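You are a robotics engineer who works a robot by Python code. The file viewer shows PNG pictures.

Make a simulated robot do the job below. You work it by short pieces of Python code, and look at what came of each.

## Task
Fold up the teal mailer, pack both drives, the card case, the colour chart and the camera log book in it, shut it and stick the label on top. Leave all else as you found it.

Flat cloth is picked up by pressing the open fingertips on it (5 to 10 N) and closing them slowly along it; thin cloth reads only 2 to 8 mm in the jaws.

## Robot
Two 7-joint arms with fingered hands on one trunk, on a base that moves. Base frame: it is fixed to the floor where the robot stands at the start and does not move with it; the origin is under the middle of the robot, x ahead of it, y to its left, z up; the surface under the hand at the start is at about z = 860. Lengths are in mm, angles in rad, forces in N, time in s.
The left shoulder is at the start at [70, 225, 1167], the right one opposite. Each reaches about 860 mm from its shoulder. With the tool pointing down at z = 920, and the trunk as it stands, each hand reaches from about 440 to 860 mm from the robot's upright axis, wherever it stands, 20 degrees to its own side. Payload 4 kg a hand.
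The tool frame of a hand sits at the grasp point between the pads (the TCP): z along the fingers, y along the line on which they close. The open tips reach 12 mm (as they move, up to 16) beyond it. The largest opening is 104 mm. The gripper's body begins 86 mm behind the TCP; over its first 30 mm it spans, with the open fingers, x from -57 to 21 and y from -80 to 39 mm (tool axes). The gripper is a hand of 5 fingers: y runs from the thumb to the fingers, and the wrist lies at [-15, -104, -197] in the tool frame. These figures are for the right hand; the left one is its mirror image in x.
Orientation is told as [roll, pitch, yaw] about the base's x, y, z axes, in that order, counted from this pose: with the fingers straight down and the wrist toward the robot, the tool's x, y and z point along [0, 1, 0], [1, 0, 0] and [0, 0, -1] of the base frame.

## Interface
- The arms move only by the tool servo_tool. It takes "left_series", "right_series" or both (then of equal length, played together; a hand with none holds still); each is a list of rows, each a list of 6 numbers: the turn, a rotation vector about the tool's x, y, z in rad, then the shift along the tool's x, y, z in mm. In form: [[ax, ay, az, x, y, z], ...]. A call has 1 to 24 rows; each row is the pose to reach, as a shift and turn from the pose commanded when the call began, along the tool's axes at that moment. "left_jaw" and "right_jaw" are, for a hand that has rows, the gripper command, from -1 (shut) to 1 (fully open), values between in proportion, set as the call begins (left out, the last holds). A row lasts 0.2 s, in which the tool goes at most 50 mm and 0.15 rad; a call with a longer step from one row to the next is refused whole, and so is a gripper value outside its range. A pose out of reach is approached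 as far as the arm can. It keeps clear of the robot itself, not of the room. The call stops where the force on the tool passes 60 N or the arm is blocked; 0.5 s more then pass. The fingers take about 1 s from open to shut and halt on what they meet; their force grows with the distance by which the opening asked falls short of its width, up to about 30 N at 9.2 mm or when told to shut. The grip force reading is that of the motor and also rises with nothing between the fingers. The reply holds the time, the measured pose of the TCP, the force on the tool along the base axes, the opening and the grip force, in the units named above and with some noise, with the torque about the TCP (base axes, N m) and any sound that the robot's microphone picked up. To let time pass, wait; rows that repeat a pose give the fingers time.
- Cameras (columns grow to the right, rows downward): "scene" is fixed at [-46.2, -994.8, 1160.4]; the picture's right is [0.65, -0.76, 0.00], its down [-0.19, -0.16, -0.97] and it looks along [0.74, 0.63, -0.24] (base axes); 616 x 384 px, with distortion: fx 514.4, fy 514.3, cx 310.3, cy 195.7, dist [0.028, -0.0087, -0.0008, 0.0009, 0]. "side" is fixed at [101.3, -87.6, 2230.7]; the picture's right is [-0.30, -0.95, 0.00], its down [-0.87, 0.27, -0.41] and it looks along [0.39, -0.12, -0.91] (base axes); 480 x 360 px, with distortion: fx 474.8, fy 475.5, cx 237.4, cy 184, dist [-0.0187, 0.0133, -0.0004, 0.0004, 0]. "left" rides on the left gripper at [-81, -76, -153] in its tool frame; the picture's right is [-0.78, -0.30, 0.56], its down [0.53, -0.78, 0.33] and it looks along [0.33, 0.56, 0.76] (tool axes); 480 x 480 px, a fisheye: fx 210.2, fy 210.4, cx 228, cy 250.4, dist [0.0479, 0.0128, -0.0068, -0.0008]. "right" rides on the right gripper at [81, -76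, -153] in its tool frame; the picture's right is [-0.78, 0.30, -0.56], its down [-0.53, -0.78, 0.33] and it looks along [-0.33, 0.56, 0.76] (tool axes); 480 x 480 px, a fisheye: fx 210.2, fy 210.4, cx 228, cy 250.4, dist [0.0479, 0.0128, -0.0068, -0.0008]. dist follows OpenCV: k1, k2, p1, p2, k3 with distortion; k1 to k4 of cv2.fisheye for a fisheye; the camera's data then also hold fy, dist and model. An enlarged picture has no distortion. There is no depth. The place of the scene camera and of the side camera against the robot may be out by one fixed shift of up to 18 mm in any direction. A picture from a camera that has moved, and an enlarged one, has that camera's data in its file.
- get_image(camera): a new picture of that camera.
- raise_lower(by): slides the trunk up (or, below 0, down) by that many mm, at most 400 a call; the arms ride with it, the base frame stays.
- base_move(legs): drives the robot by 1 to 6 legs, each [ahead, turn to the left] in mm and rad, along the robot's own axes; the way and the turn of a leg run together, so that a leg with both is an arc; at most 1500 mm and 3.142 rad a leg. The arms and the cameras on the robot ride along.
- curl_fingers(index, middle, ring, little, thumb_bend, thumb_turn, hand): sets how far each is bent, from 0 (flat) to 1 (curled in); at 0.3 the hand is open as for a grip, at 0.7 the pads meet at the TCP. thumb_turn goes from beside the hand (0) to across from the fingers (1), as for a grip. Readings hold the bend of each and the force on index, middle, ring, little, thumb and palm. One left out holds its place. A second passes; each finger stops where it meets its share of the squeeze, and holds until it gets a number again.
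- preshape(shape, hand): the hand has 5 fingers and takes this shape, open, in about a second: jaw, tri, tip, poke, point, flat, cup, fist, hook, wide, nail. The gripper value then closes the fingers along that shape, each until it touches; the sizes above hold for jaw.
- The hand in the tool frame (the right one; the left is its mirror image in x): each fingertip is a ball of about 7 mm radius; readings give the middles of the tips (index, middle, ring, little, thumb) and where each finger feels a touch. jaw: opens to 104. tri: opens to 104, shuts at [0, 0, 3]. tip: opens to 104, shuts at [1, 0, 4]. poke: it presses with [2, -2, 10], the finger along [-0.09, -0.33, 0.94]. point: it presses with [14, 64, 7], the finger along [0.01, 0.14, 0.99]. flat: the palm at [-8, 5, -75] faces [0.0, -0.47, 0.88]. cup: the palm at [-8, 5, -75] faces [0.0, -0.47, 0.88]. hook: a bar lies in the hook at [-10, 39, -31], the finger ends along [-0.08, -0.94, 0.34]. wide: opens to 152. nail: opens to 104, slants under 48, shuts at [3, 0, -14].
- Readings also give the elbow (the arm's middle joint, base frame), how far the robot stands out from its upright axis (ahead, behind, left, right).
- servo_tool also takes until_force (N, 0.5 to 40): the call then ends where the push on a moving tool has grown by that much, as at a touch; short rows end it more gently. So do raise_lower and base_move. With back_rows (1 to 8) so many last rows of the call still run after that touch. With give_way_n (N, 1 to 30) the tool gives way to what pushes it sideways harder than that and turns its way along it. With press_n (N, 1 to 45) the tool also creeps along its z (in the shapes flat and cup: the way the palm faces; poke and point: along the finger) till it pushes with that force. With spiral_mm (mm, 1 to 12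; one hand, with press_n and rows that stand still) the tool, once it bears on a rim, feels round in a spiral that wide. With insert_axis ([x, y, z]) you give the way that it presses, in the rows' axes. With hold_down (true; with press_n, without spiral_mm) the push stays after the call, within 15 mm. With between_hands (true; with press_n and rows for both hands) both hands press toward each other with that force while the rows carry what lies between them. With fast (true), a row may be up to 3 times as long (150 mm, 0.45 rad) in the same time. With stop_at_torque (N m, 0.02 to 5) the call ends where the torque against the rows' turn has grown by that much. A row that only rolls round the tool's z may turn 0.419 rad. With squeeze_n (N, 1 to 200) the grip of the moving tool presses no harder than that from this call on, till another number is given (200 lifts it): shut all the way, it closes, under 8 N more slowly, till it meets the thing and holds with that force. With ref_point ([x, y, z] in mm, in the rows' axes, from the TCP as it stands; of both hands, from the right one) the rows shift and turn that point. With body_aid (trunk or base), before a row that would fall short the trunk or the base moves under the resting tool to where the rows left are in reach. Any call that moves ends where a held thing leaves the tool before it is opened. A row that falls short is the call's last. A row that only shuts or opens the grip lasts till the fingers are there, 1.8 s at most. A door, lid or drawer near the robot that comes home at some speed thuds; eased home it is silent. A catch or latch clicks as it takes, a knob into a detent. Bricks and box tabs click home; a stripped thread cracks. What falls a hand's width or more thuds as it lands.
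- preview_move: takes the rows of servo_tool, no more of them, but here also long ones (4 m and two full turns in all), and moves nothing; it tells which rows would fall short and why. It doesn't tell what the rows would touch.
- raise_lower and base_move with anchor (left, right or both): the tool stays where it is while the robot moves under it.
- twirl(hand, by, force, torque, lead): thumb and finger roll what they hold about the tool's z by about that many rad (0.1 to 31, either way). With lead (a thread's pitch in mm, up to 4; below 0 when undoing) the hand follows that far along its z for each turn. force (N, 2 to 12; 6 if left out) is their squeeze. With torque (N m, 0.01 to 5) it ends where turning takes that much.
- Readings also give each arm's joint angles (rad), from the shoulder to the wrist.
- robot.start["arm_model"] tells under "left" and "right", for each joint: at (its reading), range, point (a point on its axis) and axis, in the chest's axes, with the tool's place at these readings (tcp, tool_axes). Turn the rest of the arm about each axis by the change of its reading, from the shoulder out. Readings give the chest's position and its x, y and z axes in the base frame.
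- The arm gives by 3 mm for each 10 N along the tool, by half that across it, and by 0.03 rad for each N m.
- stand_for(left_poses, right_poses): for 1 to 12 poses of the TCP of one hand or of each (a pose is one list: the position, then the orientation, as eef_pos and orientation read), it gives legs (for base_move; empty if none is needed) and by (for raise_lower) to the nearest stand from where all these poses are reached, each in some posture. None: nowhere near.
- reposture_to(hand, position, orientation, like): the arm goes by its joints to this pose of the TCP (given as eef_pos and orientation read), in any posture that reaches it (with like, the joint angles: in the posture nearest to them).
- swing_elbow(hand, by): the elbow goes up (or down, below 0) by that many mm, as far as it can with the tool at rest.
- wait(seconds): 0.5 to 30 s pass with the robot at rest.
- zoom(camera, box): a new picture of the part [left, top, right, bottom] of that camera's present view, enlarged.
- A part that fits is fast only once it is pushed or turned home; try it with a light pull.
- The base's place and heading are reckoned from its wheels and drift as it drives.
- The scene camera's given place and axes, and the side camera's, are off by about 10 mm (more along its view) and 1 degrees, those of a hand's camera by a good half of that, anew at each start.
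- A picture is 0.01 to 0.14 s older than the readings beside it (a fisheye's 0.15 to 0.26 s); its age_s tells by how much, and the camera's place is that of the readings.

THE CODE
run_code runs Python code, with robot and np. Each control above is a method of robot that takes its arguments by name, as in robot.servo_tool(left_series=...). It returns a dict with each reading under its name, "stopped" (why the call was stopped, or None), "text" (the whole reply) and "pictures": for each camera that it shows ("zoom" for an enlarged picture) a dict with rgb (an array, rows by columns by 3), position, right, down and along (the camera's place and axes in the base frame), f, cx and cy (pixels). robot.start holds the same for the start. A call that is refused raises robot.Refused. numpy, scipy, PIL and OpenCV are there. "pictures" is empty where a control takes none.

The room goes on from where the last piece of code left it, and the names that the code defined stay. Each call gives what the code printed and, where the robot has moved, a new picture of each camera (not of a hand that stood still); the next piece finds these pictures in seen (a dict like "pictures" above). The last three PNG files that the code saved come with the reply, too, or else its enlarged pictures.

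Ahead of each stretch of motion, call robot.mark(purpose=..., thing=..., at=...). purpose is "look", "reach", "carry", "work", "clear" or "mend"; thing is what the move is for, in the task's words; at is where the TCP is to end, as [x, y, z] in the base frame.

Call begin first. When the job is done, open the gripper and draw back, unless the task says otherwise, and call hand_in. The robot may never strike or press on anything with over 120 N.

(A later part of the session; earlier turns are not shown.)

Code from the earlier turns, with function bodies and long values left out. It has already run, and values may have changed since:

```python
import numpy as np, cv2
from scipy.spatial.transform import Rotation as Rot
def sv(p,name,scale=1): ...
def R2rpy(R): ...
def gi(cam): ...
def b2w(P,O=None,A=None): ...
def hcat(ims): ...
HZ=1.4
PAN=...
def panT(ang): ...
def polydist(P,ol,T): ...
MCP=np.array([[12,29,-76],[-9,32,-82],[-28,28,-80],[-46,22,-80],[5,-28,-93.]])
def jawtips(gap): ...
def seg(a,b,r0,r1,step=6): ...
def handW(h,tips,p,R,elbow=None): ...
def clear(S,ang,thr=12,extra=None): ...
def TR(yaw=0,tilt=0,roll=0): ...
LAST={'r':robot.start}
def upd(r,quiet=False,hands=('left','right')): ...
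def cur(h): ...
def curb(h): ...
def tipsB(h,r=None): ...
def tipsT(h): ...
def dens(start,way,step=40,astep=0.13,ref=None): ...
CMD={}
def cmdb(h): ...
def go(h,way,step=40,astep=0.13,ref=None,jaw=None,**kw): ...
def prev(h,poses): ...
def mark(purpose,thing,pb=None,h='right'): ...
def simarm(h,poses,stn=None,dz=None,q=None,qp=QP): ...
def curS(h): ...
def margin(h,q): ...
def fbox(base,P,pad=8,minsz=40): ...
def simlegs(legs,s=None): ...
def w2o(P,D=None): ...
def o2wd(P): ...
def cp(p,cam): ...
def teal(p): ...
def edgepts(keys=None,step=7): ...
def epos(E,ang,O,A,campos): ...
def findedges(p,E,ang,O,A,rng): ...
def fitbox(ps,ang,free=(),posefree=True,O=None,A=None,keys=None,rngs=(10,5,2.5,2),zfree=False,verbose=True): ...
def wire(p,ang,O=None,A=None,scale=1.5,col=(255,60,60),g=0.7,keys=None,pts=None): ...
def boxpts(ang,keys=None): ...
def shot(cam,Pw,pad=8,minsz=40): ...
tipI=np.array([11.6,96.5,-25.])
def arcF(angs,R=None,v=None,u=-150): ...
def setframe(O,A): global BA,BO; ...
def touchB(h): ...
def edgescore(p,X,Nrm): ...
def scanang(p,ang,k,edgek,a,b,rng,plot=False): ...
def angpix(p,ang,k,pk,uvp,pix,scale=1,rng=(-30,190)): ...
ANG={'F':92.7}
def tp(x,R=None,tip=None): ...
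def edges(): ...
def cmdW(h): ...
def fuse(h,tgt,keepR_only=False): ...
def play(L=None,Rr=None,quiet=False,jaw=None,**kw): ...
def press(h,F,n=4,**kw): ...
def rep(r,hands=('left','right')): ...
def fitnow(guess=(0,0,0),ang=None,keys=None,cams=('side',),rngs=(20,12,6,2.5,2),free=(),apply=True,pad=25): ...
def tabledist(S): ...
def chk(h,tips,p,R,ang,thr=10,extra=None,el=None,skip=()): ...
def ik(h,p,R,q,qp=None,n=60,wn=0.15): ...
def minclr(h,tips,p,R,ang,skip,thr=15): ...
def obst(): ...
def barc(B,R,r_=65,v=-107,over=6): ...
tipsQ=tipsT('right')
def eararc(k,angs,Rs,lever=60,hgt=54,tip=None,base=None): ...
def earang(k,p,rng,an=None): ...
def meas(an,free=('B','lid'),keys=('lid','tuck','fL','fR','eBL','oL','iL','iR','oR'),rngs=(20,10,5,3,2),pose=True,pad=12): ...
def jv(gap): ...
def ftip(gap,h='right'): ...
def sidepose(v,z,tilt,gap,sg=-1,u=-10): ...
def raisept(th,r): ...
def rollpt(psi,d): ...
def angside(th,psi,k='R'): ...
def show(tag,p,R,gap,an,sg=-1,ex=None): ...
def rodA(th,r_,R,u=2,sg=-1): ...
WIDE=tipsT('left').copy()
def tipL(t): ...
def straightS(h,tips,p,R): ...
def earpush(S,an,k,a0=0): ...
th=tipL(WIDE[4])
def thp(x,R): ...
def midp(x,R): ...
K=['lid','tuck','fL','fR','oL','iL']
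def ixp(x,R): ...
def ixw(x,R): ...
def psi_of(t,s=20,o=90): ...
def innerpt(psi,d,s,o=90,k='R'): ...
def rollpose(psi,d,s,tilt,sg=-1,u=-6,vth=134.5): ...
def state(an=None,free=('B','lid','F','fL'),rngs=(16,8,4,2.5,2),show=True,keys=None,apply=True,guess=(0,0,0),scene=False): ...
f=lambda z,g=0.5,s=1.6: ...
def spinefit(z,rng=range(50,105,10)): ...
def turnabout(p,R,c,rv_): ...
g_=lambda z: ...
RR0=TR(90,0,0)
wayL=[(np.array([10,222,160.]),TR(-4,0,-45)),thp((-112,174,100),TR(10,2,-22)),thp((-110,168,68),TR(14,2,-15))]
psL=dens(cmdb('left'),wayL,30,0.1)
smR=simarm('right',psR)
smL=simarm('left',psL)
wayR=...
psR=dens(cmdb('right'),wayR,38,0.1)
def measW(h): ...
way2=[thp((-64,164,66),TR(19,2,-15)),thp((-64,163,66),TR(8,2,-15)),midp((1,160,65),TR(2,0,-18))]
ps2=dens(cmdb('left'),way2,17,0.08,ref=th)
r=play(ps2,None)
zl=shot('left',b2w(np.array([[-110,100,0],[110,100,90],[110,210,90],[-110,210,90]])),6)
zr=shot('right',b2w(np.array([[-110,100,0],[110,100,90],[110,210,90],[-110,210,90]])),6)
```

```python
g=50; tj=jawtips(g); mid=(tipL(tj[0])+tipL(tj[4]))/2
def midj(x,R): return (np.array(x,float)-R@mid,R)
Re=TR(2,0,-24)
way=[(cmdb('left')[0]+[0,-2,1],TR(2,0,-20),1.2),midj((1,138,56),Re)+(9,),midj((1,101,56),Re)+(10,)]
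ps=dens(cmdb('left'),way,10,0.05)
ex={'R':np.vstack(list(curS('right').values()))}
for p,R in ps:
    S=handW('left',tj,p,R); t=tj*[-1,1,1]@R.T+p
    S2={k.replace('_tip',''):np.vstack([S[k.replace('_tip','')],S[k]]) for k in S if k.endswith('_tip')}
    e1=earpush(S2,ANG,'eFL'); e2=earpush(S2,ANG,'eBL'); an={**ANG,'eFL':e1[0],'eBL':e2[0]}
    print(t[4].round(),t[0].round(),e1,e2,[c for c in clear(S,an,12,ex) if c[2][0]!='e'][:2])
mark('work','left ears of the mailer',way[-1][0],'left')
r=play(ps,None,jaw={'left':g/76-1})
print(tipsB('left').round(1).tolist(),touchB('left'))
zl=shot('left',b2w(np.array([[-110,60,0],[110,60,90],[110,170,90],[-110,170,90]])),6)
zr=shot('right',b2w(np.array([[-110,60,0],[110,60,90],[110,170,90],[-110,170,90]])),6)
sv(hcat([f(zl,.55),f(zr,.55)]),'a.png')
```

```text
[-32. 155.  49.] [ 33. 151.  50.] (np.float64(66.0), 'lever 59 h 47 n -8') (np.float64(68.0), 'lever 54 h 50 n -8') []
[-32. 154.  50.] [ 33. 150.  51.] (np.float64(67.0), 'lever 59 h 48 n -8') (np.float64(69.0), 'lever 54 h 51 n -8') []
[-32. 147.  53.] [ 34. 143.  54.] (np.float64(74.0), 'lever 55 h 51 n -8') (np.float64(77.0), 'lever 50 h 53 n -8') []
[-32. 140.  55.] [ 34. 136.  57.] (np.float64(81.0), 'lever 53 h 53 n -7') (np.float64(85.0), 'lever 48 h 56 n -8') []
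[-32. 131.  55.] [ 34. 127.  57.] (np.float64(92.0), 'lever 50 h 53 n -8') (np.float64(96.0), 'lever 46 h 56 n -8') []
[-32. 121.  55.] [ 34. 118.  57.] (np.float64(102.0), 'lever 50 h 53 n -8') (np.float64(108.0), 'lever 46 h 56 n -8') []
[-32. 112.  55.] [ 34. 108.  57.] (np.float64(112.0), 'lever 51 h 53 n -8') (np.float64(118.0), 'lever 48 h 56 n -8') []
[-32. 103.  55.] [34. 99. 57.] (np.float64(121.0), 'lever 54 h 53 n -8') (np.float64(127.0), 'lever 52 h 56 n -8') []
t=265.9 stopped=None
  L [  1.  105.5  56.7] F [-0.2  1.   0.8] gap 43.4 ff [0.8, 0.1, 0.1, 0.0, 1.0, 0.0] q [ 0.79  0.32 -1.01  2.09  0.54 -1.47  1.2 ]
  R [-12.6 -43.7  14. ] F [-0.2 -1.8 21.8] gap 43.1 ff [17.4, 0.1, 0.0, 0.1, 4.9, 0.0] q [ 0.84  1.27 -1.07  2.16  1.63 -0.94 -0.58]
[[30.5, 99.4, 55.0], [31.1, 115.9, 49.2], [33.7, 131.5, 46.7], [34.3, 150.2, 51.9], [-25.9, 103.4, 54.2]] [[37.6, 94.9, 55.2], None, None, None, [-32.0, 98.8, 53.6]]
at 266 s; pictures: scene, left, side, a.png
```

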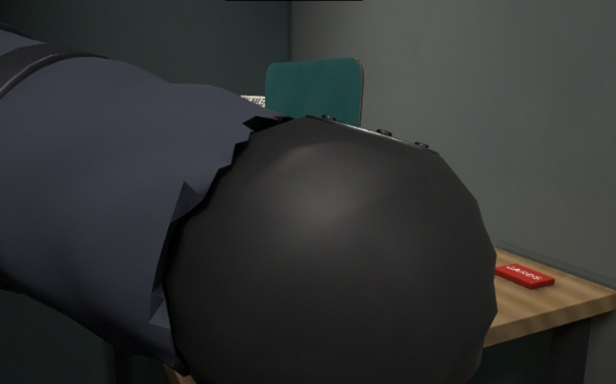

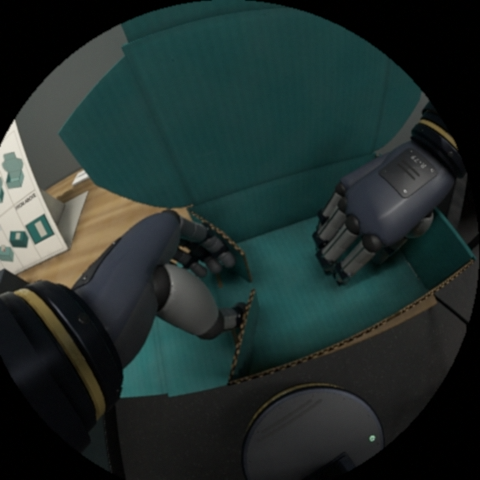

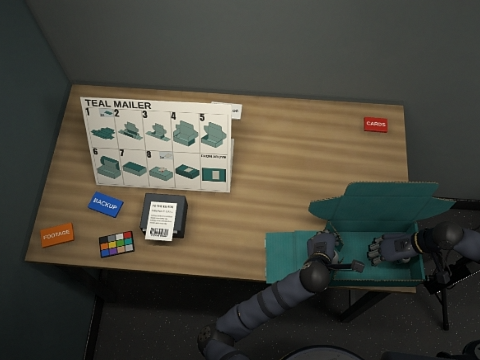

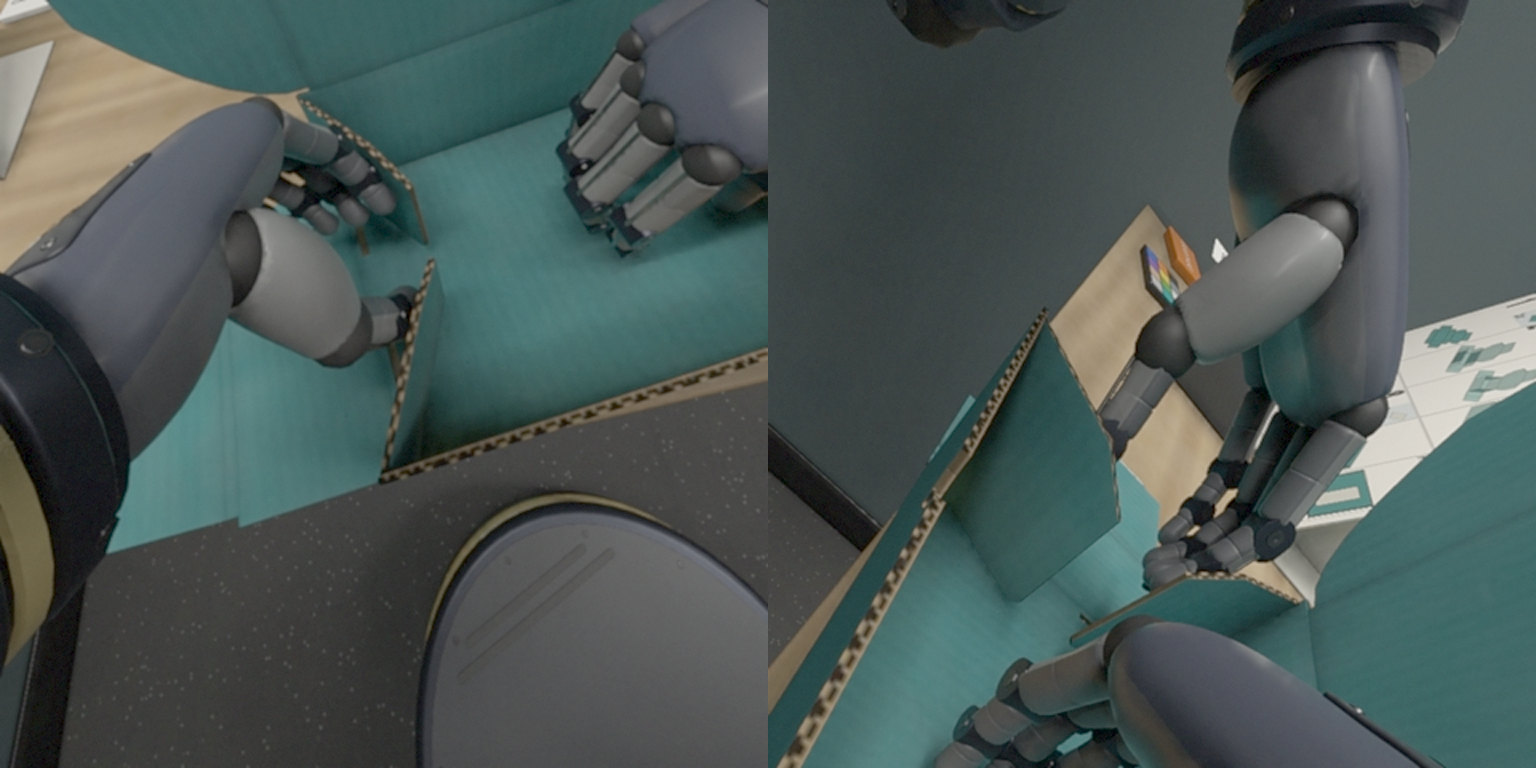

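```python
ps=state({**ANG,'eFL':120,'eBL':125,'B':86},free=('B','lid','F'),keys=K+['F'],show=False)
fu,rv=edges(); print('edges',[round(fu(v),1) for v in (-126,0,126,209,290)])
print(tipsQ,tipI); tIL=tipL(tipI)
def rodL(x,R): return (np.array(x,float)-R@tIL,R)
an={**ANG,'eFL':88,'eBL':88}
for yaw in (-30,-45,-60,-70):
  for tilt in (5,20):
    for roll in (0,15):
        R=TR(yaw,tilt,roll); tg=rodL((-83,280,-20),R)
        ps_=dens(cmdb('left'),[(np.array([-40,220,100.]),TR(yaw/2,tilt/2,0)),tg],50,0.2); q,e,el=simarm('left',ps_)[-1]
        print(yaw,tilt,roll,tg[0].round(),q.round(2),round(e,1),el.round())
```

```text
fit: shift(box) [-0.9 -0.   0. ] turn -0.21 {'B': (85.0, 0), 'lid': (2.3, 1), 'F': (88.7, 30)} n 181 med 0.24
   moved [-0.9 -0. ] -0.21 deg
edges [np.float64(-99.5), np.float64(-90.3), np.float64(-81.0), np.float64(-74.9), np.float64(-69.0)]
[[ 11.6  96.5 -25. ]
 [-10.2  -6.5 -58.1]
 [-24.   -9.7 -63.8]
 [-36.5  -9.7 -66.9]
 [  5.4 -60.1   1.8]] [ 11.6  96.5 -25. ]
-30 5 0 [-159.  337.  -53.] [ 0.5  1.3 -1.1  2.4  0.7 -0.6  0.4] 0.0 [-479.  606.  226.]
-30 5 15 [-154.  344.  -49.] [ 0.4  1.3 -1.1  2.5  0.2 -0.8  0.6] 0.0 [-474.  602.  211.]
-30 20 0 [-148.  331.  -76.] [ 0.2  1.3 -1.   2.2 -0.  -0.2  0.9] 0.0 [-500.  600.  215.]
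-30 20 15 [-141.  343.  -72.] [ 0.2  1.3 -1.1  2.3 -0.4 -0.4  1. ] 0.0 [-499.  599.  211.]
-45 5 0 [-141.  355.  -53.] [ 0.5  1.3 -1.1  2.2  1.3 -0.6 -0.3] 0.0 [-469.  607.  225.]
-45 5 15 [-135.  360.  -49.] [ 0.5  1.4 -1.1  2.3  0.7 -0.6  0. ] 0.0 [-477.  607.  229.]
-45 20 0 [-133.  346.  -76.] [ 0.5  1.3 -1.2  2.1  2.  -0.2 -1.1] 0.0 [-476.  606.  225.]
-45 20 15 [-123.  356.  -72.] [ 0.5  1.4 -1.3  2.2  0.6 -0.1  0.1] 0.0 [-481.  607.  230.]
-60 5 0 [-120.  367.  -53.] [ 0.6  1.2 -1.   2.   1.7 -0.8 -0.8] 0.0 [-445.  601.  201.]
-60 5 15 [-113.  371.  -49.] [ 0.6  1.3 -1.1  2.2  1.4 -0.6 -0.7] 0.0 [-463.  606.  221.]
-60 20 0 [-114.  357.  -76.] [ 0.4  1.2 -0.9  1.9  2.1 -0.7 -1.4] 0.0 [-460.  595.  186.]
-60 20 15 [-102.  364.  -72.] [ 0.4  1.3 -1.   2.   2.1 -0.4 -1.6] 0.0 [-469.  600.  203.]
-70 5 0 [-104.  372.  -53.] [ 0.6  1.1 -0.9  1.9  1.8 -1.  -1.1] 0.0 [-421.  593.  181.]
-70 5 15 [-97. 375. -49.] [ 0.6  1.2 -1.   2.   1.6 -0.7 -1.1] 0.0 [-446.  602.  204.]
-70 20 0 [-100.  361.  -76.] [ 0.5  1.1 -0.9  1.7  2.1 -0.9 -1.4] 0.0 [-434.  585.  162.]
-70 20 15 [-87. 366. -72.] [ 0.4  1.1 -0.9  1.8  2.1 -0.7 -1.7] 0.0 [-450.  591.  175.]
at 266 s; pictures: 576_zoom.png
```

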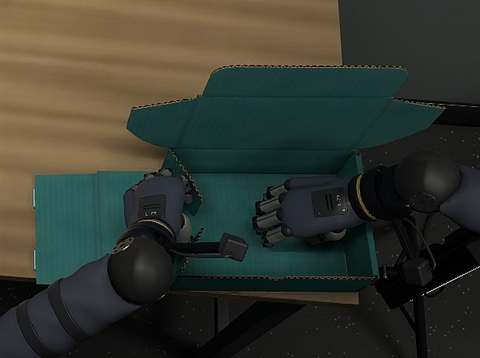

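```python
CMD.clear(); print(cmdb('right')[0],cmdb('left')[0])
RL0=TR(-50,0,0)
pl_,Rl=cmdb('left')
wayL=[(pl_+[0,34,2],Rl,17),(pl_+[-6,72,14],TR(-2,0,-18),22),rodL((-100,262,66),TR(-28,0,-6))+(30,),rodL((-128,290,20),RL0)+(26,)]
psL=dens((pl_,Rl),wayL,30,0.1)
Rq=TR(112,0,0)
wayR=[(np.array([-12,-43,26.]),RR0,13),(np.array([-24,-25,26.]),TR(99,0,0),15),(np.array([-43,8,26.]),Rq,20),(np.array([-63,8,26.]),Rq,5),(np.array([-50,0,27.]),TR(108,0,0),16),(np.array([-24,-44,27.]),TR(92,0,0),25)]
psR=dens(cmdb('right'),wayR,20,0.1)
print(len(psL),len(psR))
smR=simarm('right',psR); smL=simarm('left',psL); an={**ANG,'eFL':88,'eBL':88}
tR=tipsT('right'); tL=tipsT('left')
for i in range(max(len(psL),len(psR))):
    (p,R),(q,e,el)=psR[min(i,len(psR)-1)],smR[min(i,len(psR)-1)]; (p2,R2),(q2,e2,el2)=psL[min(i,len(psL)-1)],smL[min(i,len(psL)-1)]
    SL=handW('left',tL,p2,R2,el2)
    print(i,'R',p.round(),q.round(1),round(e,1),chk('right',tR,p,R,an,3,{'L':np.vstack(list(SL.values()))},el)[:3])
    print('      L',p2.round(),q2.round(1),round(e2,1),chk('left',tL,p2,R2,an,10,None,el2)[:2], 'dist',round(min(x[0] for x in clear(handW('right',tR,p,R,el),{},999,{'L':np.vstack(list(SL.values()))}) if x[2]=='x:L')))
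```

```text
[-11.5 -43.2   2. ] [  1.5 105.6  56.7]
17 15
0 R [-12. -43.  14.] [ 0.8  1.3 -1.   2.2  1.6 -0.9 -0.6] 0.0 [(-0.0, 'index_tip', 'base'), (0.6, 'middle_tip', 'base'), (2.8, 'index_tip', 'table')]
      L [  2. 117.  57.] [ 0.8  0.4 -1.   2.1  0.6 -1.4  1.2] 0.0 [(-9.1, 'thumb', 'eFL'), (-6.2, 'middle_tip', 'eBL')] dist 96
1 R [-12. -43.  26.] [ 0.8  1.3 -1.   2.2  1.6 -1.  -0.5] 0.0 []
      L [  2. 128.  58.] [ 0.8  0.4 -1.   2.1  0.6 -1.4  1.2] 0.0 [(-8.1, 'index_tip', 'eBL'), (-7.7, 'index', 'eBL')] dist 108
2 R [-18. -34.  26.] [ 0.8  1.2 -1.   2.2  1.6 -1.  -0.6] 0.0 []
      L [  2. 140.  59.] [ 0.8  0.5 -1.   2.1  0.6 -1.4  1.2] 0.0 [(-0.1, 'index_tip', 'eBL'), (3.7, 'index', 'eBL')] dist 109
3 R [-24. -25.  26.] [ 0.8  1.2 -1.   2.2  1.6 -1.1 -0.6] 0.0 []
      L [ -1. 159.  65.] [ 0.9  0.5 -1.   2.1  0.7 -1.4  1.2] 0.0 [] dist 118
4 R [-30. -14.  26.] [ 0.8  1.1 -0.9  2.2  1.6 -1.1 -0.7] 0.0 []
      L [ -4. 178.  71.] [ 0.9  0.5 -1.   2.2  0.7 -1.4  1.1] 0.0 [] dist 123
5 R [-37.  -3.  26.] [ 0.8  1.1 -0.9  2.2  1.6 -1.2 -0.7] 0.0 []
      L [-27. 195.  67.] [ 0.9  0.6 -1.   2.2  0.8 -1.4  1.1] 0.0 [] dist 124
6 R [-43.   8.  26.] [ 0.8  1.  -0.9  2.1  1.7 -1.2 -0.7] 0.0 []
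      L [-49. 212.  63.] [ 0.9  0.7 -1.   2.3  0.8 -1.3  1. ] 0.0 [] dist 127
7 R [-48.   8.  26.] [ 0.8  1.  -0.9  2.2  1.6 -1.2 -0.7] 0.0 [(1.1, 'index', 'F')]
      L [-71. 229.  59.] [ 0.8  0.8 -1.   2.4  0.9 -1.3  0.9] 0.0 [] dist 143
8 R [-53.   8.  26.] [ 0.8  1.  -0.9  2.2  1.6 -1.2 -0.7] 0.0 [(-3.9, 'index', 'F')]
      L [-93. 246.  55.] [ 0.8  0.9 -1.   2.4  0.9 -1.2  0.8] 0.0 [] dist 159
9 R [-58.   8.  26.] [ 0.8  1.  -0.9  2.2  1.6 -1.2 -0.7] 0.0 [(-8.9, 'index', 'F'), (-1.9, 'index_tip', 'F')]
      L [-115.  264.   51.] [ 0.8  1.  -0.9  2.5  0.9 -1.2  0.8] 0.0 [] dist 176
10 R [-63.   8.  26.] [ 0.8  1.  -0.9  2.2  1.6 -1.2 -0.7] 0.0 [(-9.3, 'index', 'F'), (-6.9, 'index_tip', 'F')]
      L [-137.  281.   48.] [ 0.7  1.1 -0.9  2.5  1.  -1.1  0.7] 3.7 [] dist 193
11 R [-50.   0.  27.] [ 0.7  1.1 -0.9  2.2  1.6 -1.2 -0.7] 0.0 [(1.5, 'index', 'F')]
      L [-159.  298.   44.] [ 0.7  1.3 -0.9  2.5  1.  -1.   0.6] 28.7 [] dist 226
12 R [-41. -15.  27.] [ 0.7  1.1 -0.9  2.2  1.6 -1.1 -0.6] 0.0 []
      L [-181.  315.   40.] [ 0.6  1.4 -0.9  2.5  1.1 -0.9  0.4] 49.2 [] dist 266
13 R [-33. -29.  27.] [ 0.7  1.2 -0.9  2.2  1.6 -1.1 -0.6] 0.0 []
      L [-181.  329.   29.] [ 0.6  1.4 -1.   2.5  1.2 -0.8  0.2] 9.4 [] dist 293
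14 R [-24. -44.  27.] [ 0.7  1.3 -0.9  2.2  1.6 -1.  -0.6] 0.0 []
      L [-181.  343.   17.] [ 0.6  1.5 -1.   2.5  1.3 -0.8  0. ] 0.0 [] dist 321
15 R [-24. -44.  27.] [ 0.7  1.3 -0.9  2.2  1.6 -1.  -0.6] 0.0 []
      L [-181.  357.    6.] [ 0.6  1.5 -1.   2.4  1.4 -0.7 -0.2] 0.0 [] dist 333
16 R [-24. -44.  27.] [ 0.7  1.3 -0.9  2.2  1.6 -1.  -0.6] 0.0 []
      L [-181.  371.   -5.] [ 0.6  1.5 -1.   2.3  1.5 -0.7 -0.4] 0.0 [] dist 346
at 266 s; pictures: none, as the robot has not moved
```

```python
RL0=TR(-57,0,0)
wayL=[(pl_+[0,34,2],Rl,17),(pl_+[-4,76,14],TR(-5,0,-18),22),(np.array([-50,290,66.]),TR(-36,0,-6),36),rodL((-122,288,16),RL0)+(36,)]
psL=dens((pl_,Rl),wayL,30,0.1); smL=simarm('left',psL)
print(len(psL),max(e for q,e,el in smL),[q[3].round(2) for q,e,el in smL],psL[-1][0])
print([chk('left',tL,p,R,an,8)[:1] for p,R in psL[3:]])
t=prev('left',psL); print(t[:200])
if t.startswith('every row'):
    mark('carry','mailer, nudged toward the table edge',wayR[-1][0],'right')
    r=play(psL,psR)
    ps=state({**ANG,'eFL':88,'eBL':88,'B':87},free=('B','lid','F'),keys=K+['F'],guess=(-15,0,1))
    fu,rv=edges(); print('edges',[round(fu(v),1) for v in (-126,0,126,209,290)],rv(-80),rv(80))
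```

```text
16 0.008923663738416479 [np.float64(2.12), np.float64(2.13), np.float64(2.13), np.float64(2.14), np.float64(2.14), np.float64(2.15), np.float64(2.16), np.float64(2.16), np.float64(2.16), np.float64(2.16), np.float64(2.15), np.float64(2.19), np.float64(2.21), np.float64(2.23), np.float64(2.24), np.float64(2.24)] [-164.8  375.2   -9. ]
[[], [], [], [], [], [], [], [], [], [], [], [], []]
every row is in reach
left fingertips at the last pose, as now bent (base frame): [[310.0, -163.0, 848.0], [327.0, -161.0, 849.0], [343.0, -159.0, 852.0], [358.0, -157.0, 865.0], [301.0, -108.0, 849.0
t=267.4 stopped=stopped in row 5 (left hand): the held thing left the tool; the commanded pose is now the measured one
  L [  3.7 148.9  61.3] F [-0.5 -0.2  0.1] gap 49.9 ff [0.0, 0.0, 0.1, 0.0, 0.1, 0.0] q [ 0.8   0.44 -0.95  2.12  0.66 -1.43  1.11]
  R [-18.8 -31.8  29.5] F [ 0.3 -0.   0.1] gap 42.2 ff [0.0, 0.0, 0.0, 0.0, 0.0, 0.0] q [ 0.88  1.22 -1.05  2.17  1.67 -1.04 -0.62]
fit: shift(box) [14.9 -6.4  0. ] turn -0.38 {'B': (84.7, 0), 'lid': (1.9, 1), 'F': (88.5, 32)} n 177 med 0.17
   moved [ 0.  -6.2] 0.62 deg
edges [np.float64(-101.4), np.float64(-90.8), np.float64(-80.2), np.float64(-73.2), np.float64(-66.4)] -121.6164521773051 -134.93225428974483
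at 267 s; pictures: scene, right, left, side, a.png
```

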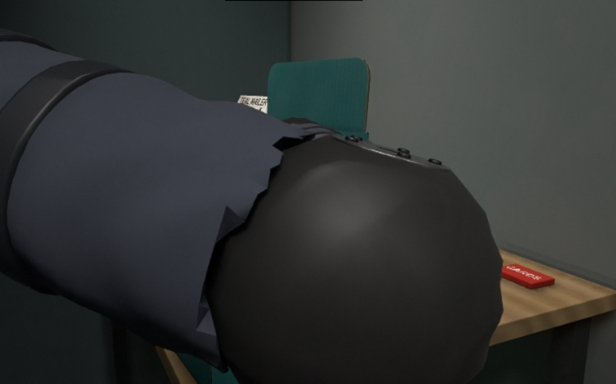

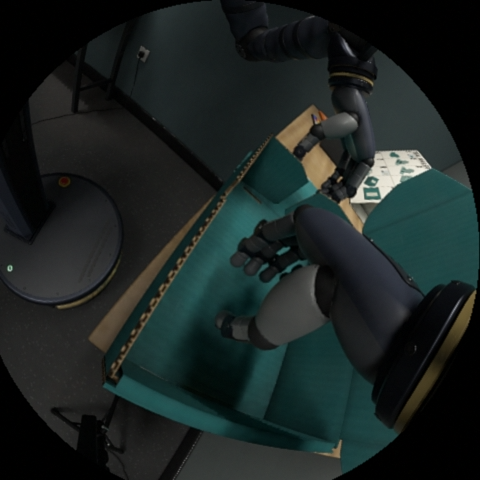

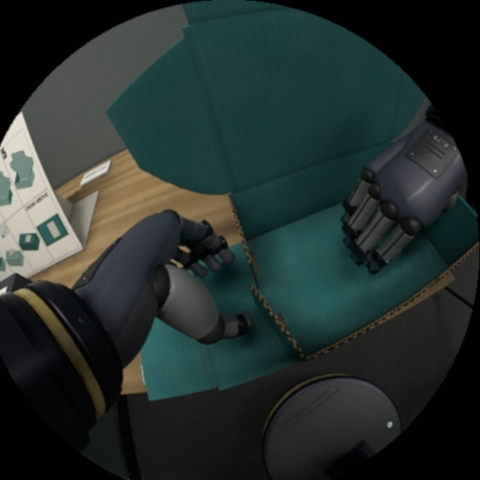

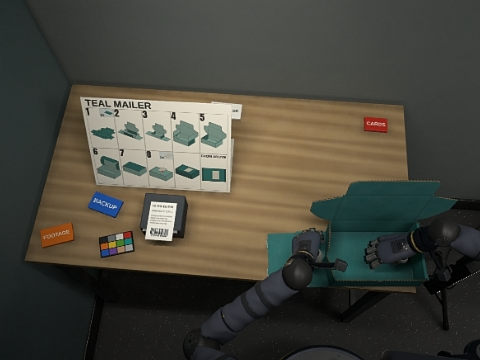

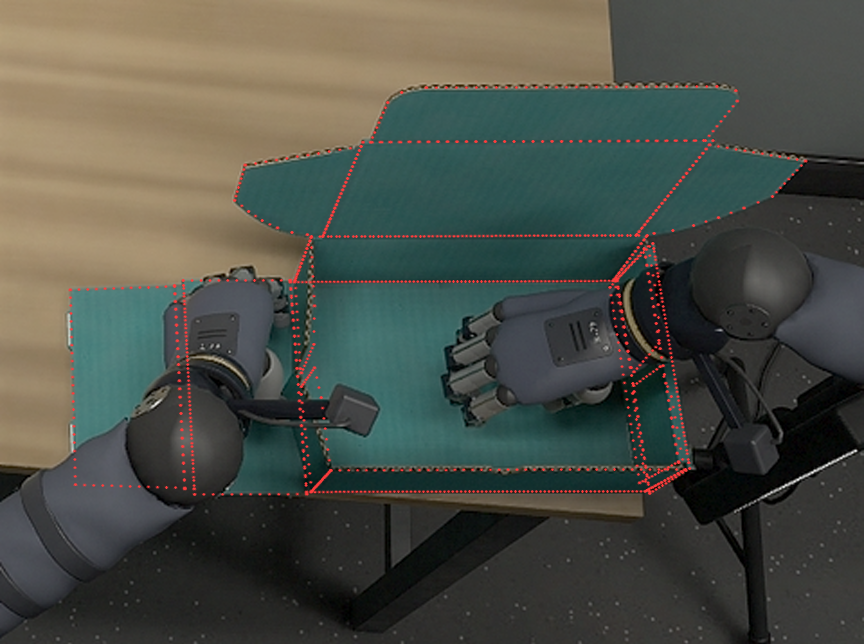

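```python
CMD.clear(); pl_,Rl=cmdb('left'); ANG.update(eFL=85,eBL=90); an=dict(ANG)
wayL=[(pl_+[-5,30,10],TR(-5,0,-18),16),(np.array([-50,290,66.]),TR(-36,0,-6),32),rodL((-124,288,16),RL0)+(32,)]
psL=dens((pl_,Rl),wayL,30,0.1)
wayR=[(np.array([-43,6,27.]),Rq,15),(np.array([-62,6,27.]),Rq,5),(np.array([-50,-2,27.]),TR(108,0,0),16),(np.array([-24,-44,27.]),TR(92,0,0),22)]
psR=dens(cmdb('right'),wayR,20,0.1); print(len(psL),len(psR))
mark('carry','mailer, nudged toward the table edge',wayR[-1][0],'right')
r=play(psL,psR)
ps=state(free=('B','lid','F'),keys=K+['F'],guess=(-14,0,1))
fu,rv=edges(); print('edges',[round(fu(v),1) for v in (-126,0,126,209,290)],rv(-80),rv(80))
print(curb('right')[0],curb('left')[0])
```

```text
15 11
t=271.5 stopped=None
  L [-167.   375.5   -7.6] F [ 0.2  0.6 -1. ] gap 49.9 ff [0.0, 0.1, 0.1, 0.0, 0.0, 0.1] q [ 0.45  1.4  -0.82  2.27  1.57 -0.83 -0.58]
  R [-26.  -43.6  27.1] F [-0.2 -0.8 -0.6] gap 42.0 ff [0.0, 0.0, 0.0, 0.1, 0.0, 0.0] q [ 0.82  1.31 -1.03  2.22  1.66 -0.97 -0.59]
fit: shift(box) [-0.  1.  0.] turn 0.25 {'B': (84.6, 0), 'lid': (1.8, 1), 'F': (88.6, 34)} n 203 med 0.28
   moved [-14.1   1. ] 1.25 deg
edges [np.float64(-90.2), np.float64(-76.8), np.float64(-63.4), np.float64(-54.6), np.float64(-46.0)] -119.90986890975171 -136.75775178614668
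[-13.  -44.3  27.1] [-144.7  377.8   -7.6]
at 272 s; pictures: scene, right, left, side, a.png
```

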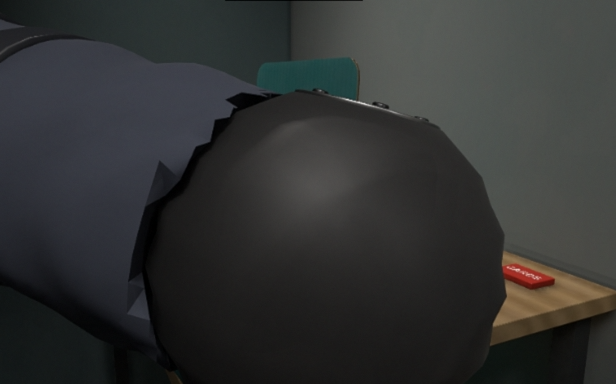

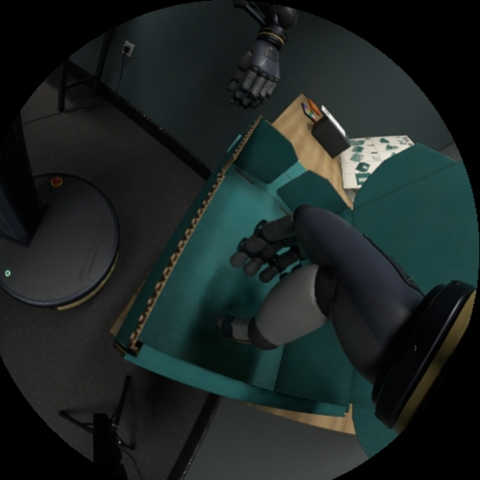

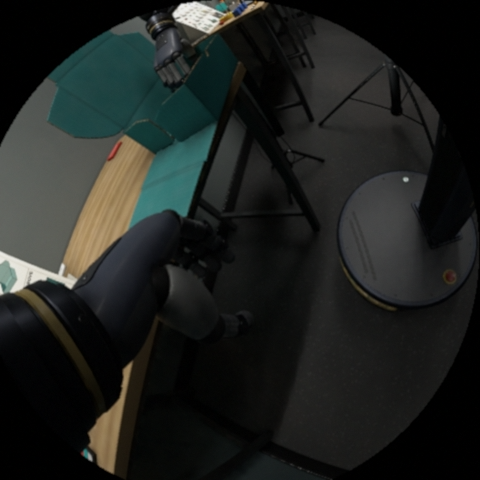

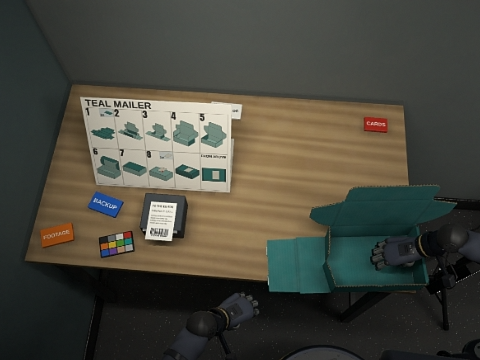

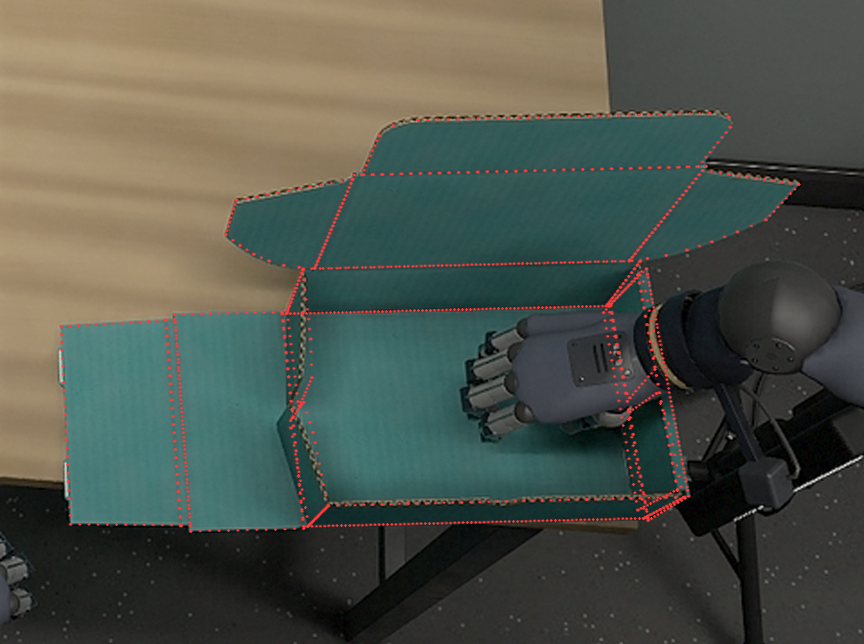

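```python
zs_=shot('side',b2w(np.array([[-90,100,0],[90,100,90],[90,160,90],[-90,160,0]])),6)
zr=shot('right',b2w(np.array([[-90,100,0],[90,100,90],[90,160,90],[-90,160,0],[-90,100,90]])),6)
print(earang('eFL',zs_,(65,100)),earang('eBL',zs_,(70,105)))
zl=shot('left',b2w(np.array([[-90,100,0],[90,100,90],[90,160,90],[-90,160,0],[-90,100,90]])),6)
an={**ANG,'eFL':80,'eBL':87}
sv(hcat([wire(zs_,an,scale=1.6,keys=['eFL','eBL','base','oL']),f(zr,.5,1.2),f(zl,.5,1.2)]),'a.png')
```

```text
line 78.8 (0.230)  step 72.8 (0.261) line 85.0 (0.228)  step 79.2 (0.242)
at 272 s; pictures: a.png
```

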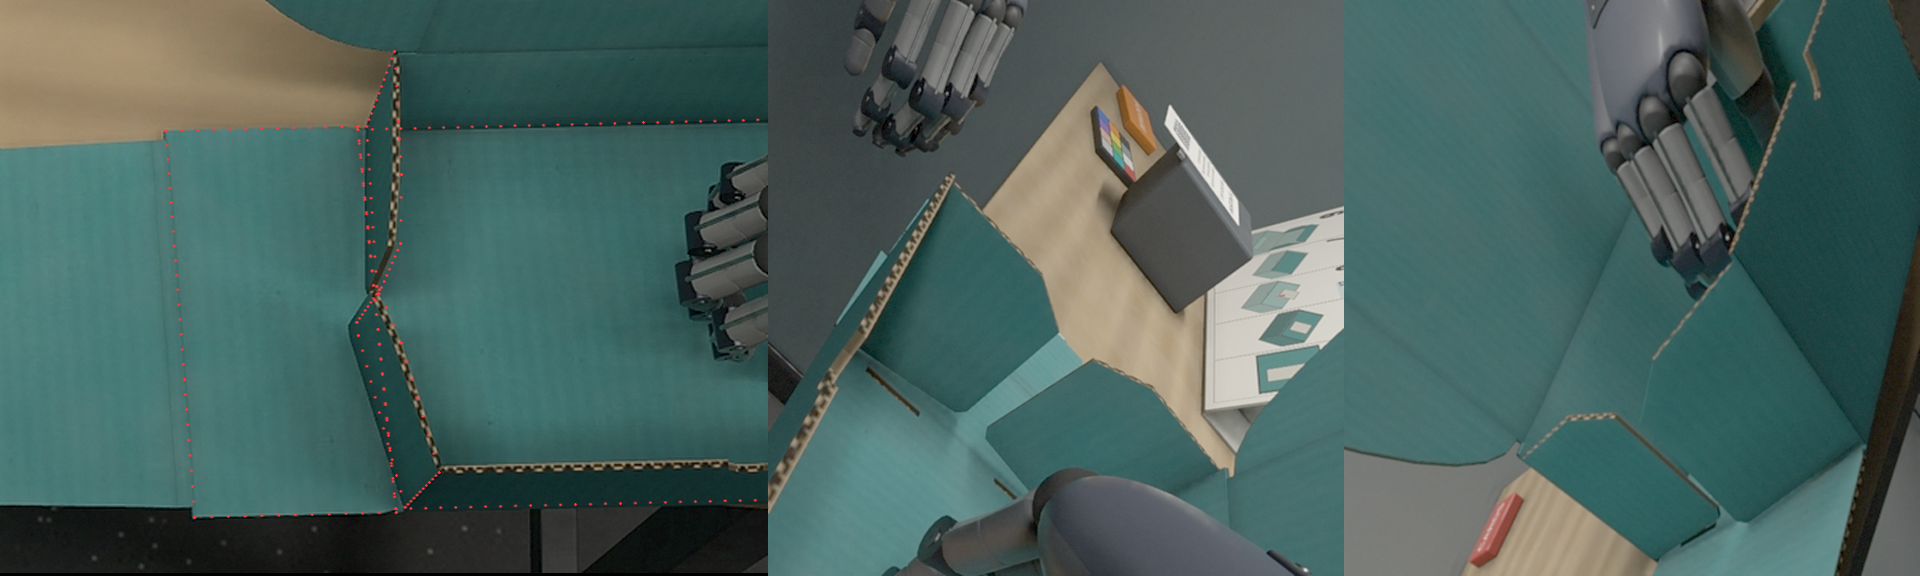

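```python
ANG.update(eFL=79,eBL=85); CMD.pop('right',None)
tg=(np.array([-8,-42,8.]),RR0)
mark('work','floor of the mailer, held down',tg[0],'right')
r=go('right',[(np.array([-9,-42,19.]),RR0,9),tg+(5,)],until_force=5,quiet=True)
CMD.pop('right',None)
r=press('right',20,n=2,hold_down=True)
mark('reach','left side wall of the mailer',rodL((-64,275,-38),RL0)[0],'left')
r=robot.curl_fingers(index=0,middle=1,ring=1,little=1,thumb_bend=0.3,thumb_turn=0.97,hand='left'); upd(r)
CMD.pop('left',None)
print(tipsT('left').round(1).tolist(),tipsB('left').round(1).tolist())
ps=state(free=('B','lid','F'),keys=K+['F'],show=False)
pl=cp(gi('left'),'left')
a2,O2,A2=fitbox([pl],ANG,free=(),keys=['oL','iL','fL','lid'],rngs=(12,6,4,2.5,2))
sv(wire(pl,ANG,scale=1.9,pts=tipsB('left')),'a.png')
```

```text
t=273.7 stopped=None
  L [-145.   377.8   -8.2] F [-0.4  0.  -0.2] gap 49.9 ff [0.1, 0.0, 0.0, 0.1, 0.0, 0.0] q [ 0.45  1.4  -0.82  2.27  1.56 -0.83 -0.58]
  R [ -7.3 -40.9  12.4] F [ 0.2 -0.7 10.6] gap 42.9 ff [7.7, 0.2, 0.0, 0.1, 9.9, 0.0] q [ 0.8   1.29 -1.04  2.19  1.62 -0.94 -0.59]
t=275.7 stopped=None
  L [-146.1  378.3   -8.8] F [-0.2 -0.1 -0. ] gap 144.1 ff [0.0, 0.0, 0.0, 0.0, 0.1, 0.1] q [ 0.45  1.4  -0.82  2.27  1.57 -0.83 -0.58]
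  R [ -6.8 -41.   12.8] F [ 0.3 -0.7 19.7] gap 41.1 ff [5.2, 0.1, 0.0, 0.0, 15.2, 0.1] q [ 0.8   1.28 -1.04  2.19  1.62 -0.95 -0.59]
[[12.0, 97.7, -25.6], [-9.8, -17.9, -43.0], [-23.4, -22.5, -43.1], [-32.5, -21.1, -41.7], [4.0, -60.5, 2.4]] [[-104.8, 289.2, 17.6], [-147.4, 399.0, 34.1], [-138.3, 410.1, 34.1], [-129.8, 413.7, 32.7], [-181.5, 427.6, -11.7]]
fit: shift(box) [-0.  0.  0.] turn -0.01 {'B': (84.6, 0), 'lid': (1.8, 1), 'F': (88.5, 34)} n 206 med 0.29
   moved [-0.  0.] -0.01 deg
fit: shift(box) [ 35.7 -14.    0. ] turn 8.03 {} n 87 med 1.57
at 276 s; pictures: scene, right, left, side, a.png
```

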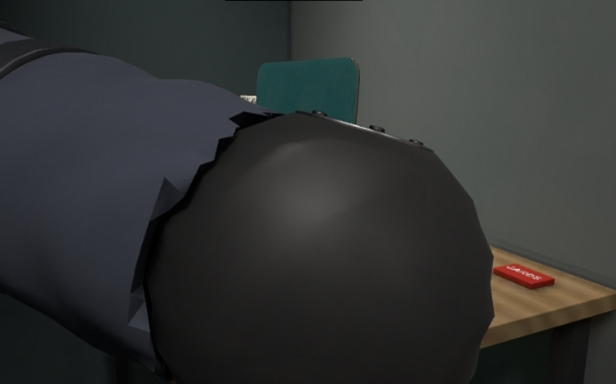

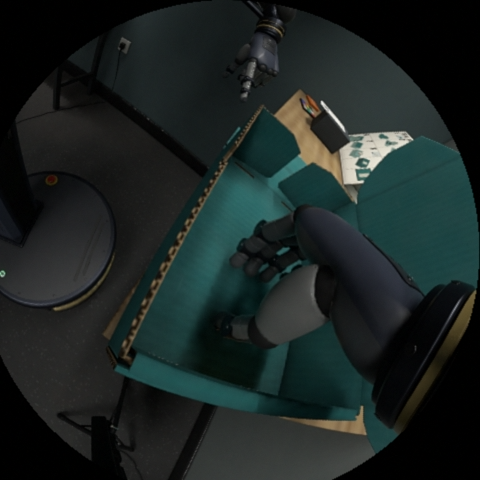

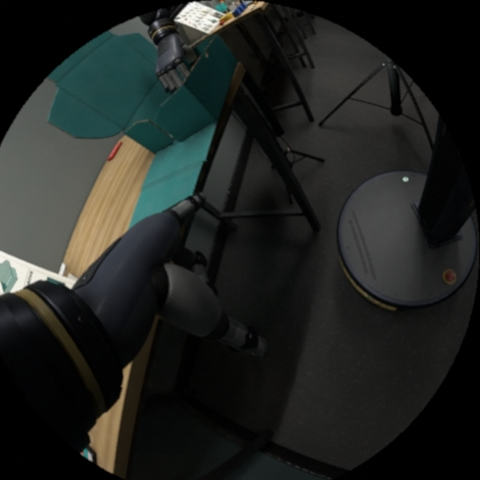

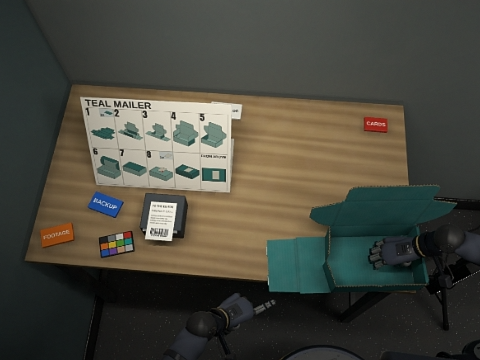

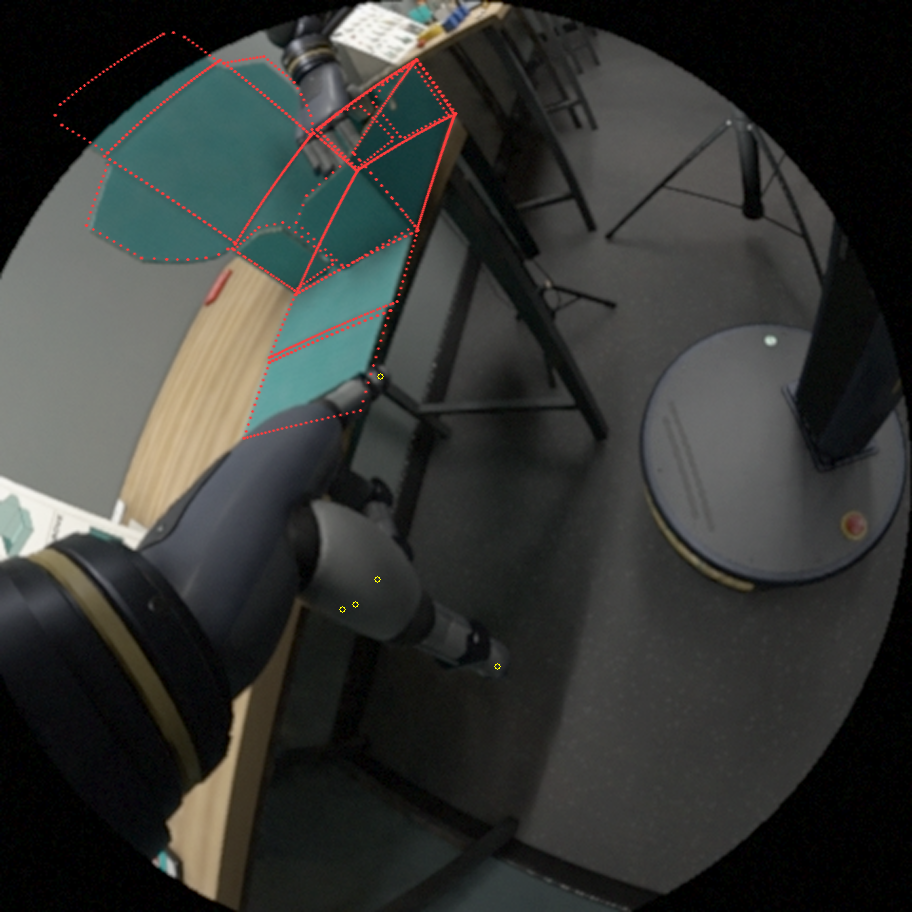

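```python
QL=tipsT('left').copy(); tIL=tipL(QL[0])
def rodS(p,R,el=None):
    S=handW('left',QL,p,R,el); s=seg(MCP[0]*[-1,1,1],tIL,10,7.2,3); S['index']=np.c_[s[:,:3]@R.T+p,s[:,3]]; S.pop('index_tip'); return S
def wallpush(S):
    P=S['index']
    for a in np.arange(100,-1,-1.):
        T=panT({'oL':a}); d=np.min([polydist(P[:,:3],PAN[k][3],T[k])-P[:,3] for k in('oL','sL','iL')],0)
        if d.min()<0:
            L=(P[d.argmin(),:3]-T['iL'][:3,3])@T['iL'][:3,:3]; return a+1,'u %.0f r %.0f n %.0f'%(L[0],L[1]-126.5,L[2]-HZ)
    return 0,''
def rA(thd,u,R,r_=149): v,z=raisept(thd,r_); return rodL((u,v,z),R)
way=[rodL((-96,286,-22),RL0),rodL((-65,274,-40),RL0),rodL((-64,275,-10),RL0)+(15,),rA(10,-62,TR(-58,1,0)),rA(22,-54,TR(-63,4,0)),rA(35,-45,TR(-69,8,0)),rA(48,-38,TR(-75,12,0)),rA(62,-32,TR(-81,16,0)),rA(77,-28,TR(-86,20,0))]
psL=dens(cmdb('left'),way,24,0.12,ref=tIL); smL=simarm('left',psL); ex={'R':np.vstack(list(curS('right').values()))}
for (p,R),(q,e,el) in zip(psL,smL):
    S=rodS(p,R,el); a_,s_=wallpush(S); an={**ANG,'oL':a_,'eFL':90,'eBL':90}
    print((p+R@tIL).round(),a_,s_,q.round(1),round(e,1),[c for c in clear(S,an,14,ex) if not(c[1]=='index' and c[2] in('iL','sL','oL'))][:2],[x for x in tabledist(S) if x[0]<14][:2])
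print(prev('left',psL)[:100])
```

```text
[-100.  288.   -2.] 0  [ 0.5  1.4 -0.9  2.2  1.5 -0.8 -0.6] 0.0 [] []
[-96. 286. -22.] 0  [ 0.5  1.3 -0.9  2.2  1.5 -0.8 -0.6] 0.0 [] []
[-80. 280. -31.] 0  [ 0.5  1.3 -1.   2.2  1.4 -0.8 -0.5] 0.0 [] []
[-65. 274. -40.] 0  [ 0.5  1.2 -1.   2.1  1.4 -0.8 -0.5] 0.0 [] [(10.8, 'index', 'table'), (13.8, 'little', 'table')]
[-65. 274. -30.] 0  [ 0.6  1.2 -1.   2.1  1.4 -0.8 -0.5] 0.0 [] [(9.8, 'index', 'table')]
[-64. 275. -20.] 3.0 u -80 r 173 n -6 [ 0.6  1.2 -1.   2.2  1.4 -0.8 -0.5] 0.0 [] [(9.5, 'index', 'table')]
[-64. 275. -10.] 7.0 u -80 r 173 n -8 [ 0.6  1.2 -1.   2.2  1.4 -0.9 -0.5] 0.0 [] [(9.2, 'index', 'table')]
[-63. 275.   4.] 11.0 u -79 r 175 n -6 [ 0.6  1.2 -1.   2.2  1.5 -0.9 -0.5] 0.0 [] [(8.8, 'index', 'table')]
[-62. 275.  19.] 15.0 u -76 r 175 n -6 [ 0.6  1.3 -0.9  2.2  1.5 -0.9 -0.5] 0.0 [] []
[-58. 271.  34.] 20.0 u -70 r 174 n -7 [ 0.7  1.2 -0.9  2.2  1.6 -0.9 -0.6] 0.0 [] []
[-54. 268.  49.] 25.0 u -65 r 173 n -9 [ 0.7  1.2 -0.9  2.1  1.7 -1.  -0.7] 0.0 [] []
[-50. 261.  65.] 30.0 u -58 r 171 n -8 [ 0.7  1.2 -0.9  2.1  1.7 -1.  -0.7] 0.0 [] []
[-45. 253.  80.] 36.0 u -45 r 149 n -9 [ 0.7  1.1 -0.9  2.1  1.8 -1.1 -0.8] 0.0 [] []
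[-42. 243.  93.] 42.0 u -41 r 148 n -7 [ 0.8  1.1 -0.8  2.   1.8 -1.1 -0.8] 0.0 [] []
[-38. 233. 106.] 49.0 u -38 r 149 n -9 [ 0.8  1.  -0.8  2.   1.9 -1.1 -0.9] 0.0 [] []
[-35. 218. 118.] 56.0 u -35 r 148 n -9 [ 0.8  1.  -0.8  1.9  1.9 -1.2 -0.9] 0.0 [] []
[-32. 204. 129.] 62.0 u -32 r 149 n -6 [ 0.8  0.9 -0.8  1.9  1.9 -1.2 -0.9] 0.0 [] []
[-30. 186. 137.] 70.0 u -30 r 148 n -7 [ 0.9  0.8 -0.8  1.9  1.9 -1.2 -0.9] 0.0 [] []
[-28. 168. 145.] 78.0 u -28 r 149 n -9 [ 0.9  0.8 -0.8  1.9  1.9 -1.2 -0.9] 0.0 [] []
every row is in reach
left fingertips at the last pose, as now bent (base frame): [[355.0, -372.0, 1
at 276 s; pictures: scene, side
```

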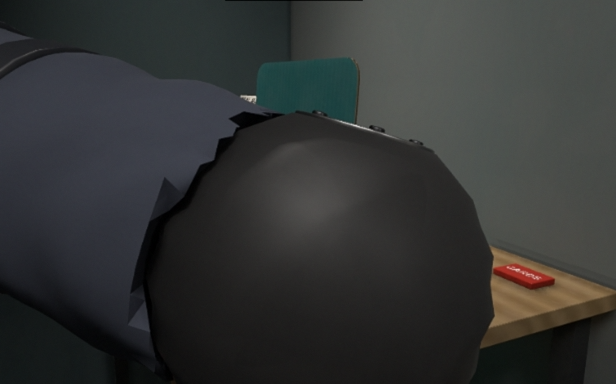

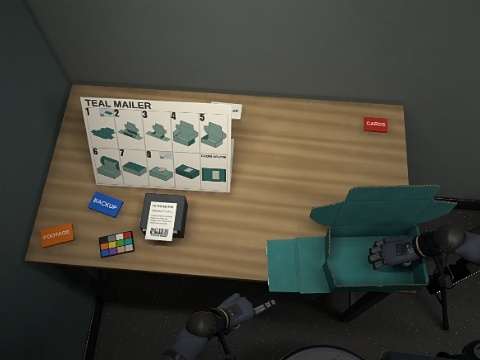

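```python
way=[rodL((-98,280,-22),RL0),rodL((-66,262,-40),RL0),rodL((-65,263,-10),RL0)+(15,),rA(10,-63,TR(-58,1,0),138),rA(22,-57,TR(-62,4,0),140),rA(35,-47,TR(-69,8,0),144),rA(48,-38,TR(-75,12,0),148),rA(62,-32,TR(-81,16,0)),rA(77,-28,TR(-86,20,0))]
psL=dens(cmdb('left'),way,24,0.12,ref=tIL)
print([wallpush(rodS(p,R)) for p,R in psL[2:14]])
mark('work','left side wall of the mailer',way[-1][0],'left')
r=play(psL,None)
print(tipsB('left')[0].round(1),touchB('left'))
ps=state({**ANG,'oL':76,'eFL':88,'eBL':88},free=('B','lid','F','oL'),keys=K+['F'])
```

```text
[(0, ''), (0, ''), (0, ''), (np.float64(4.0), 'u -84 r 165 n -5'), (np.float64(7.0), 'u -82 r 164 n -5'), (np.float64(12.0), 'u -83 r 168 n -5'), (np.float64(17.0), 'u -81 r 171 n -7'), (np.float64(21.0), 'u -76 r 172 n -7'), (np.float64(25.0), 'u -71 r 172 n -7'), (np.float64(30.0), 'u -64 r 172 n -8'), (np.float64(35.0), 'u -47 r 144 n -6'), (np.float64(42.0), 'u -42 r 145 n -7')]
t=280.1 stopped=None
  L [-20.6 252.2  88. ] F [ 0.7 -0.   0.2] gap 134.0 ff [0.8, 0.0, 0.1, 0.1, 0.1, 0.0] q [ 0.83  0.74 -0.78  1.84  1.89 -1.28 -0.92]
  R [ -6.9 -40.7  12.5] F [ 0.6 -0.2 18.9] gap 43.1 ff [7.0, 0.2, 0.0, 0.0, 11.5, 0.1] q [ 0.8   1.28 -1.04  2.19  1.62 -0.94 -0.59]
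[-22.3 175.  133.6] [[-24.4, 167.2, 133.2], None, None, None, None]
fit: shift(box) [-16.9  -1.    0. ] turn -0.12 {'B': (71.9, 0), 'lid': (14.3, 1), 'F': (95.6, 33), 'oL': (75.0, 5)} n 174 med 0.27
   moved [-16.9  -1. ] -0.12 deg
at 280 s; pictures: scene, left, side, a.png
```

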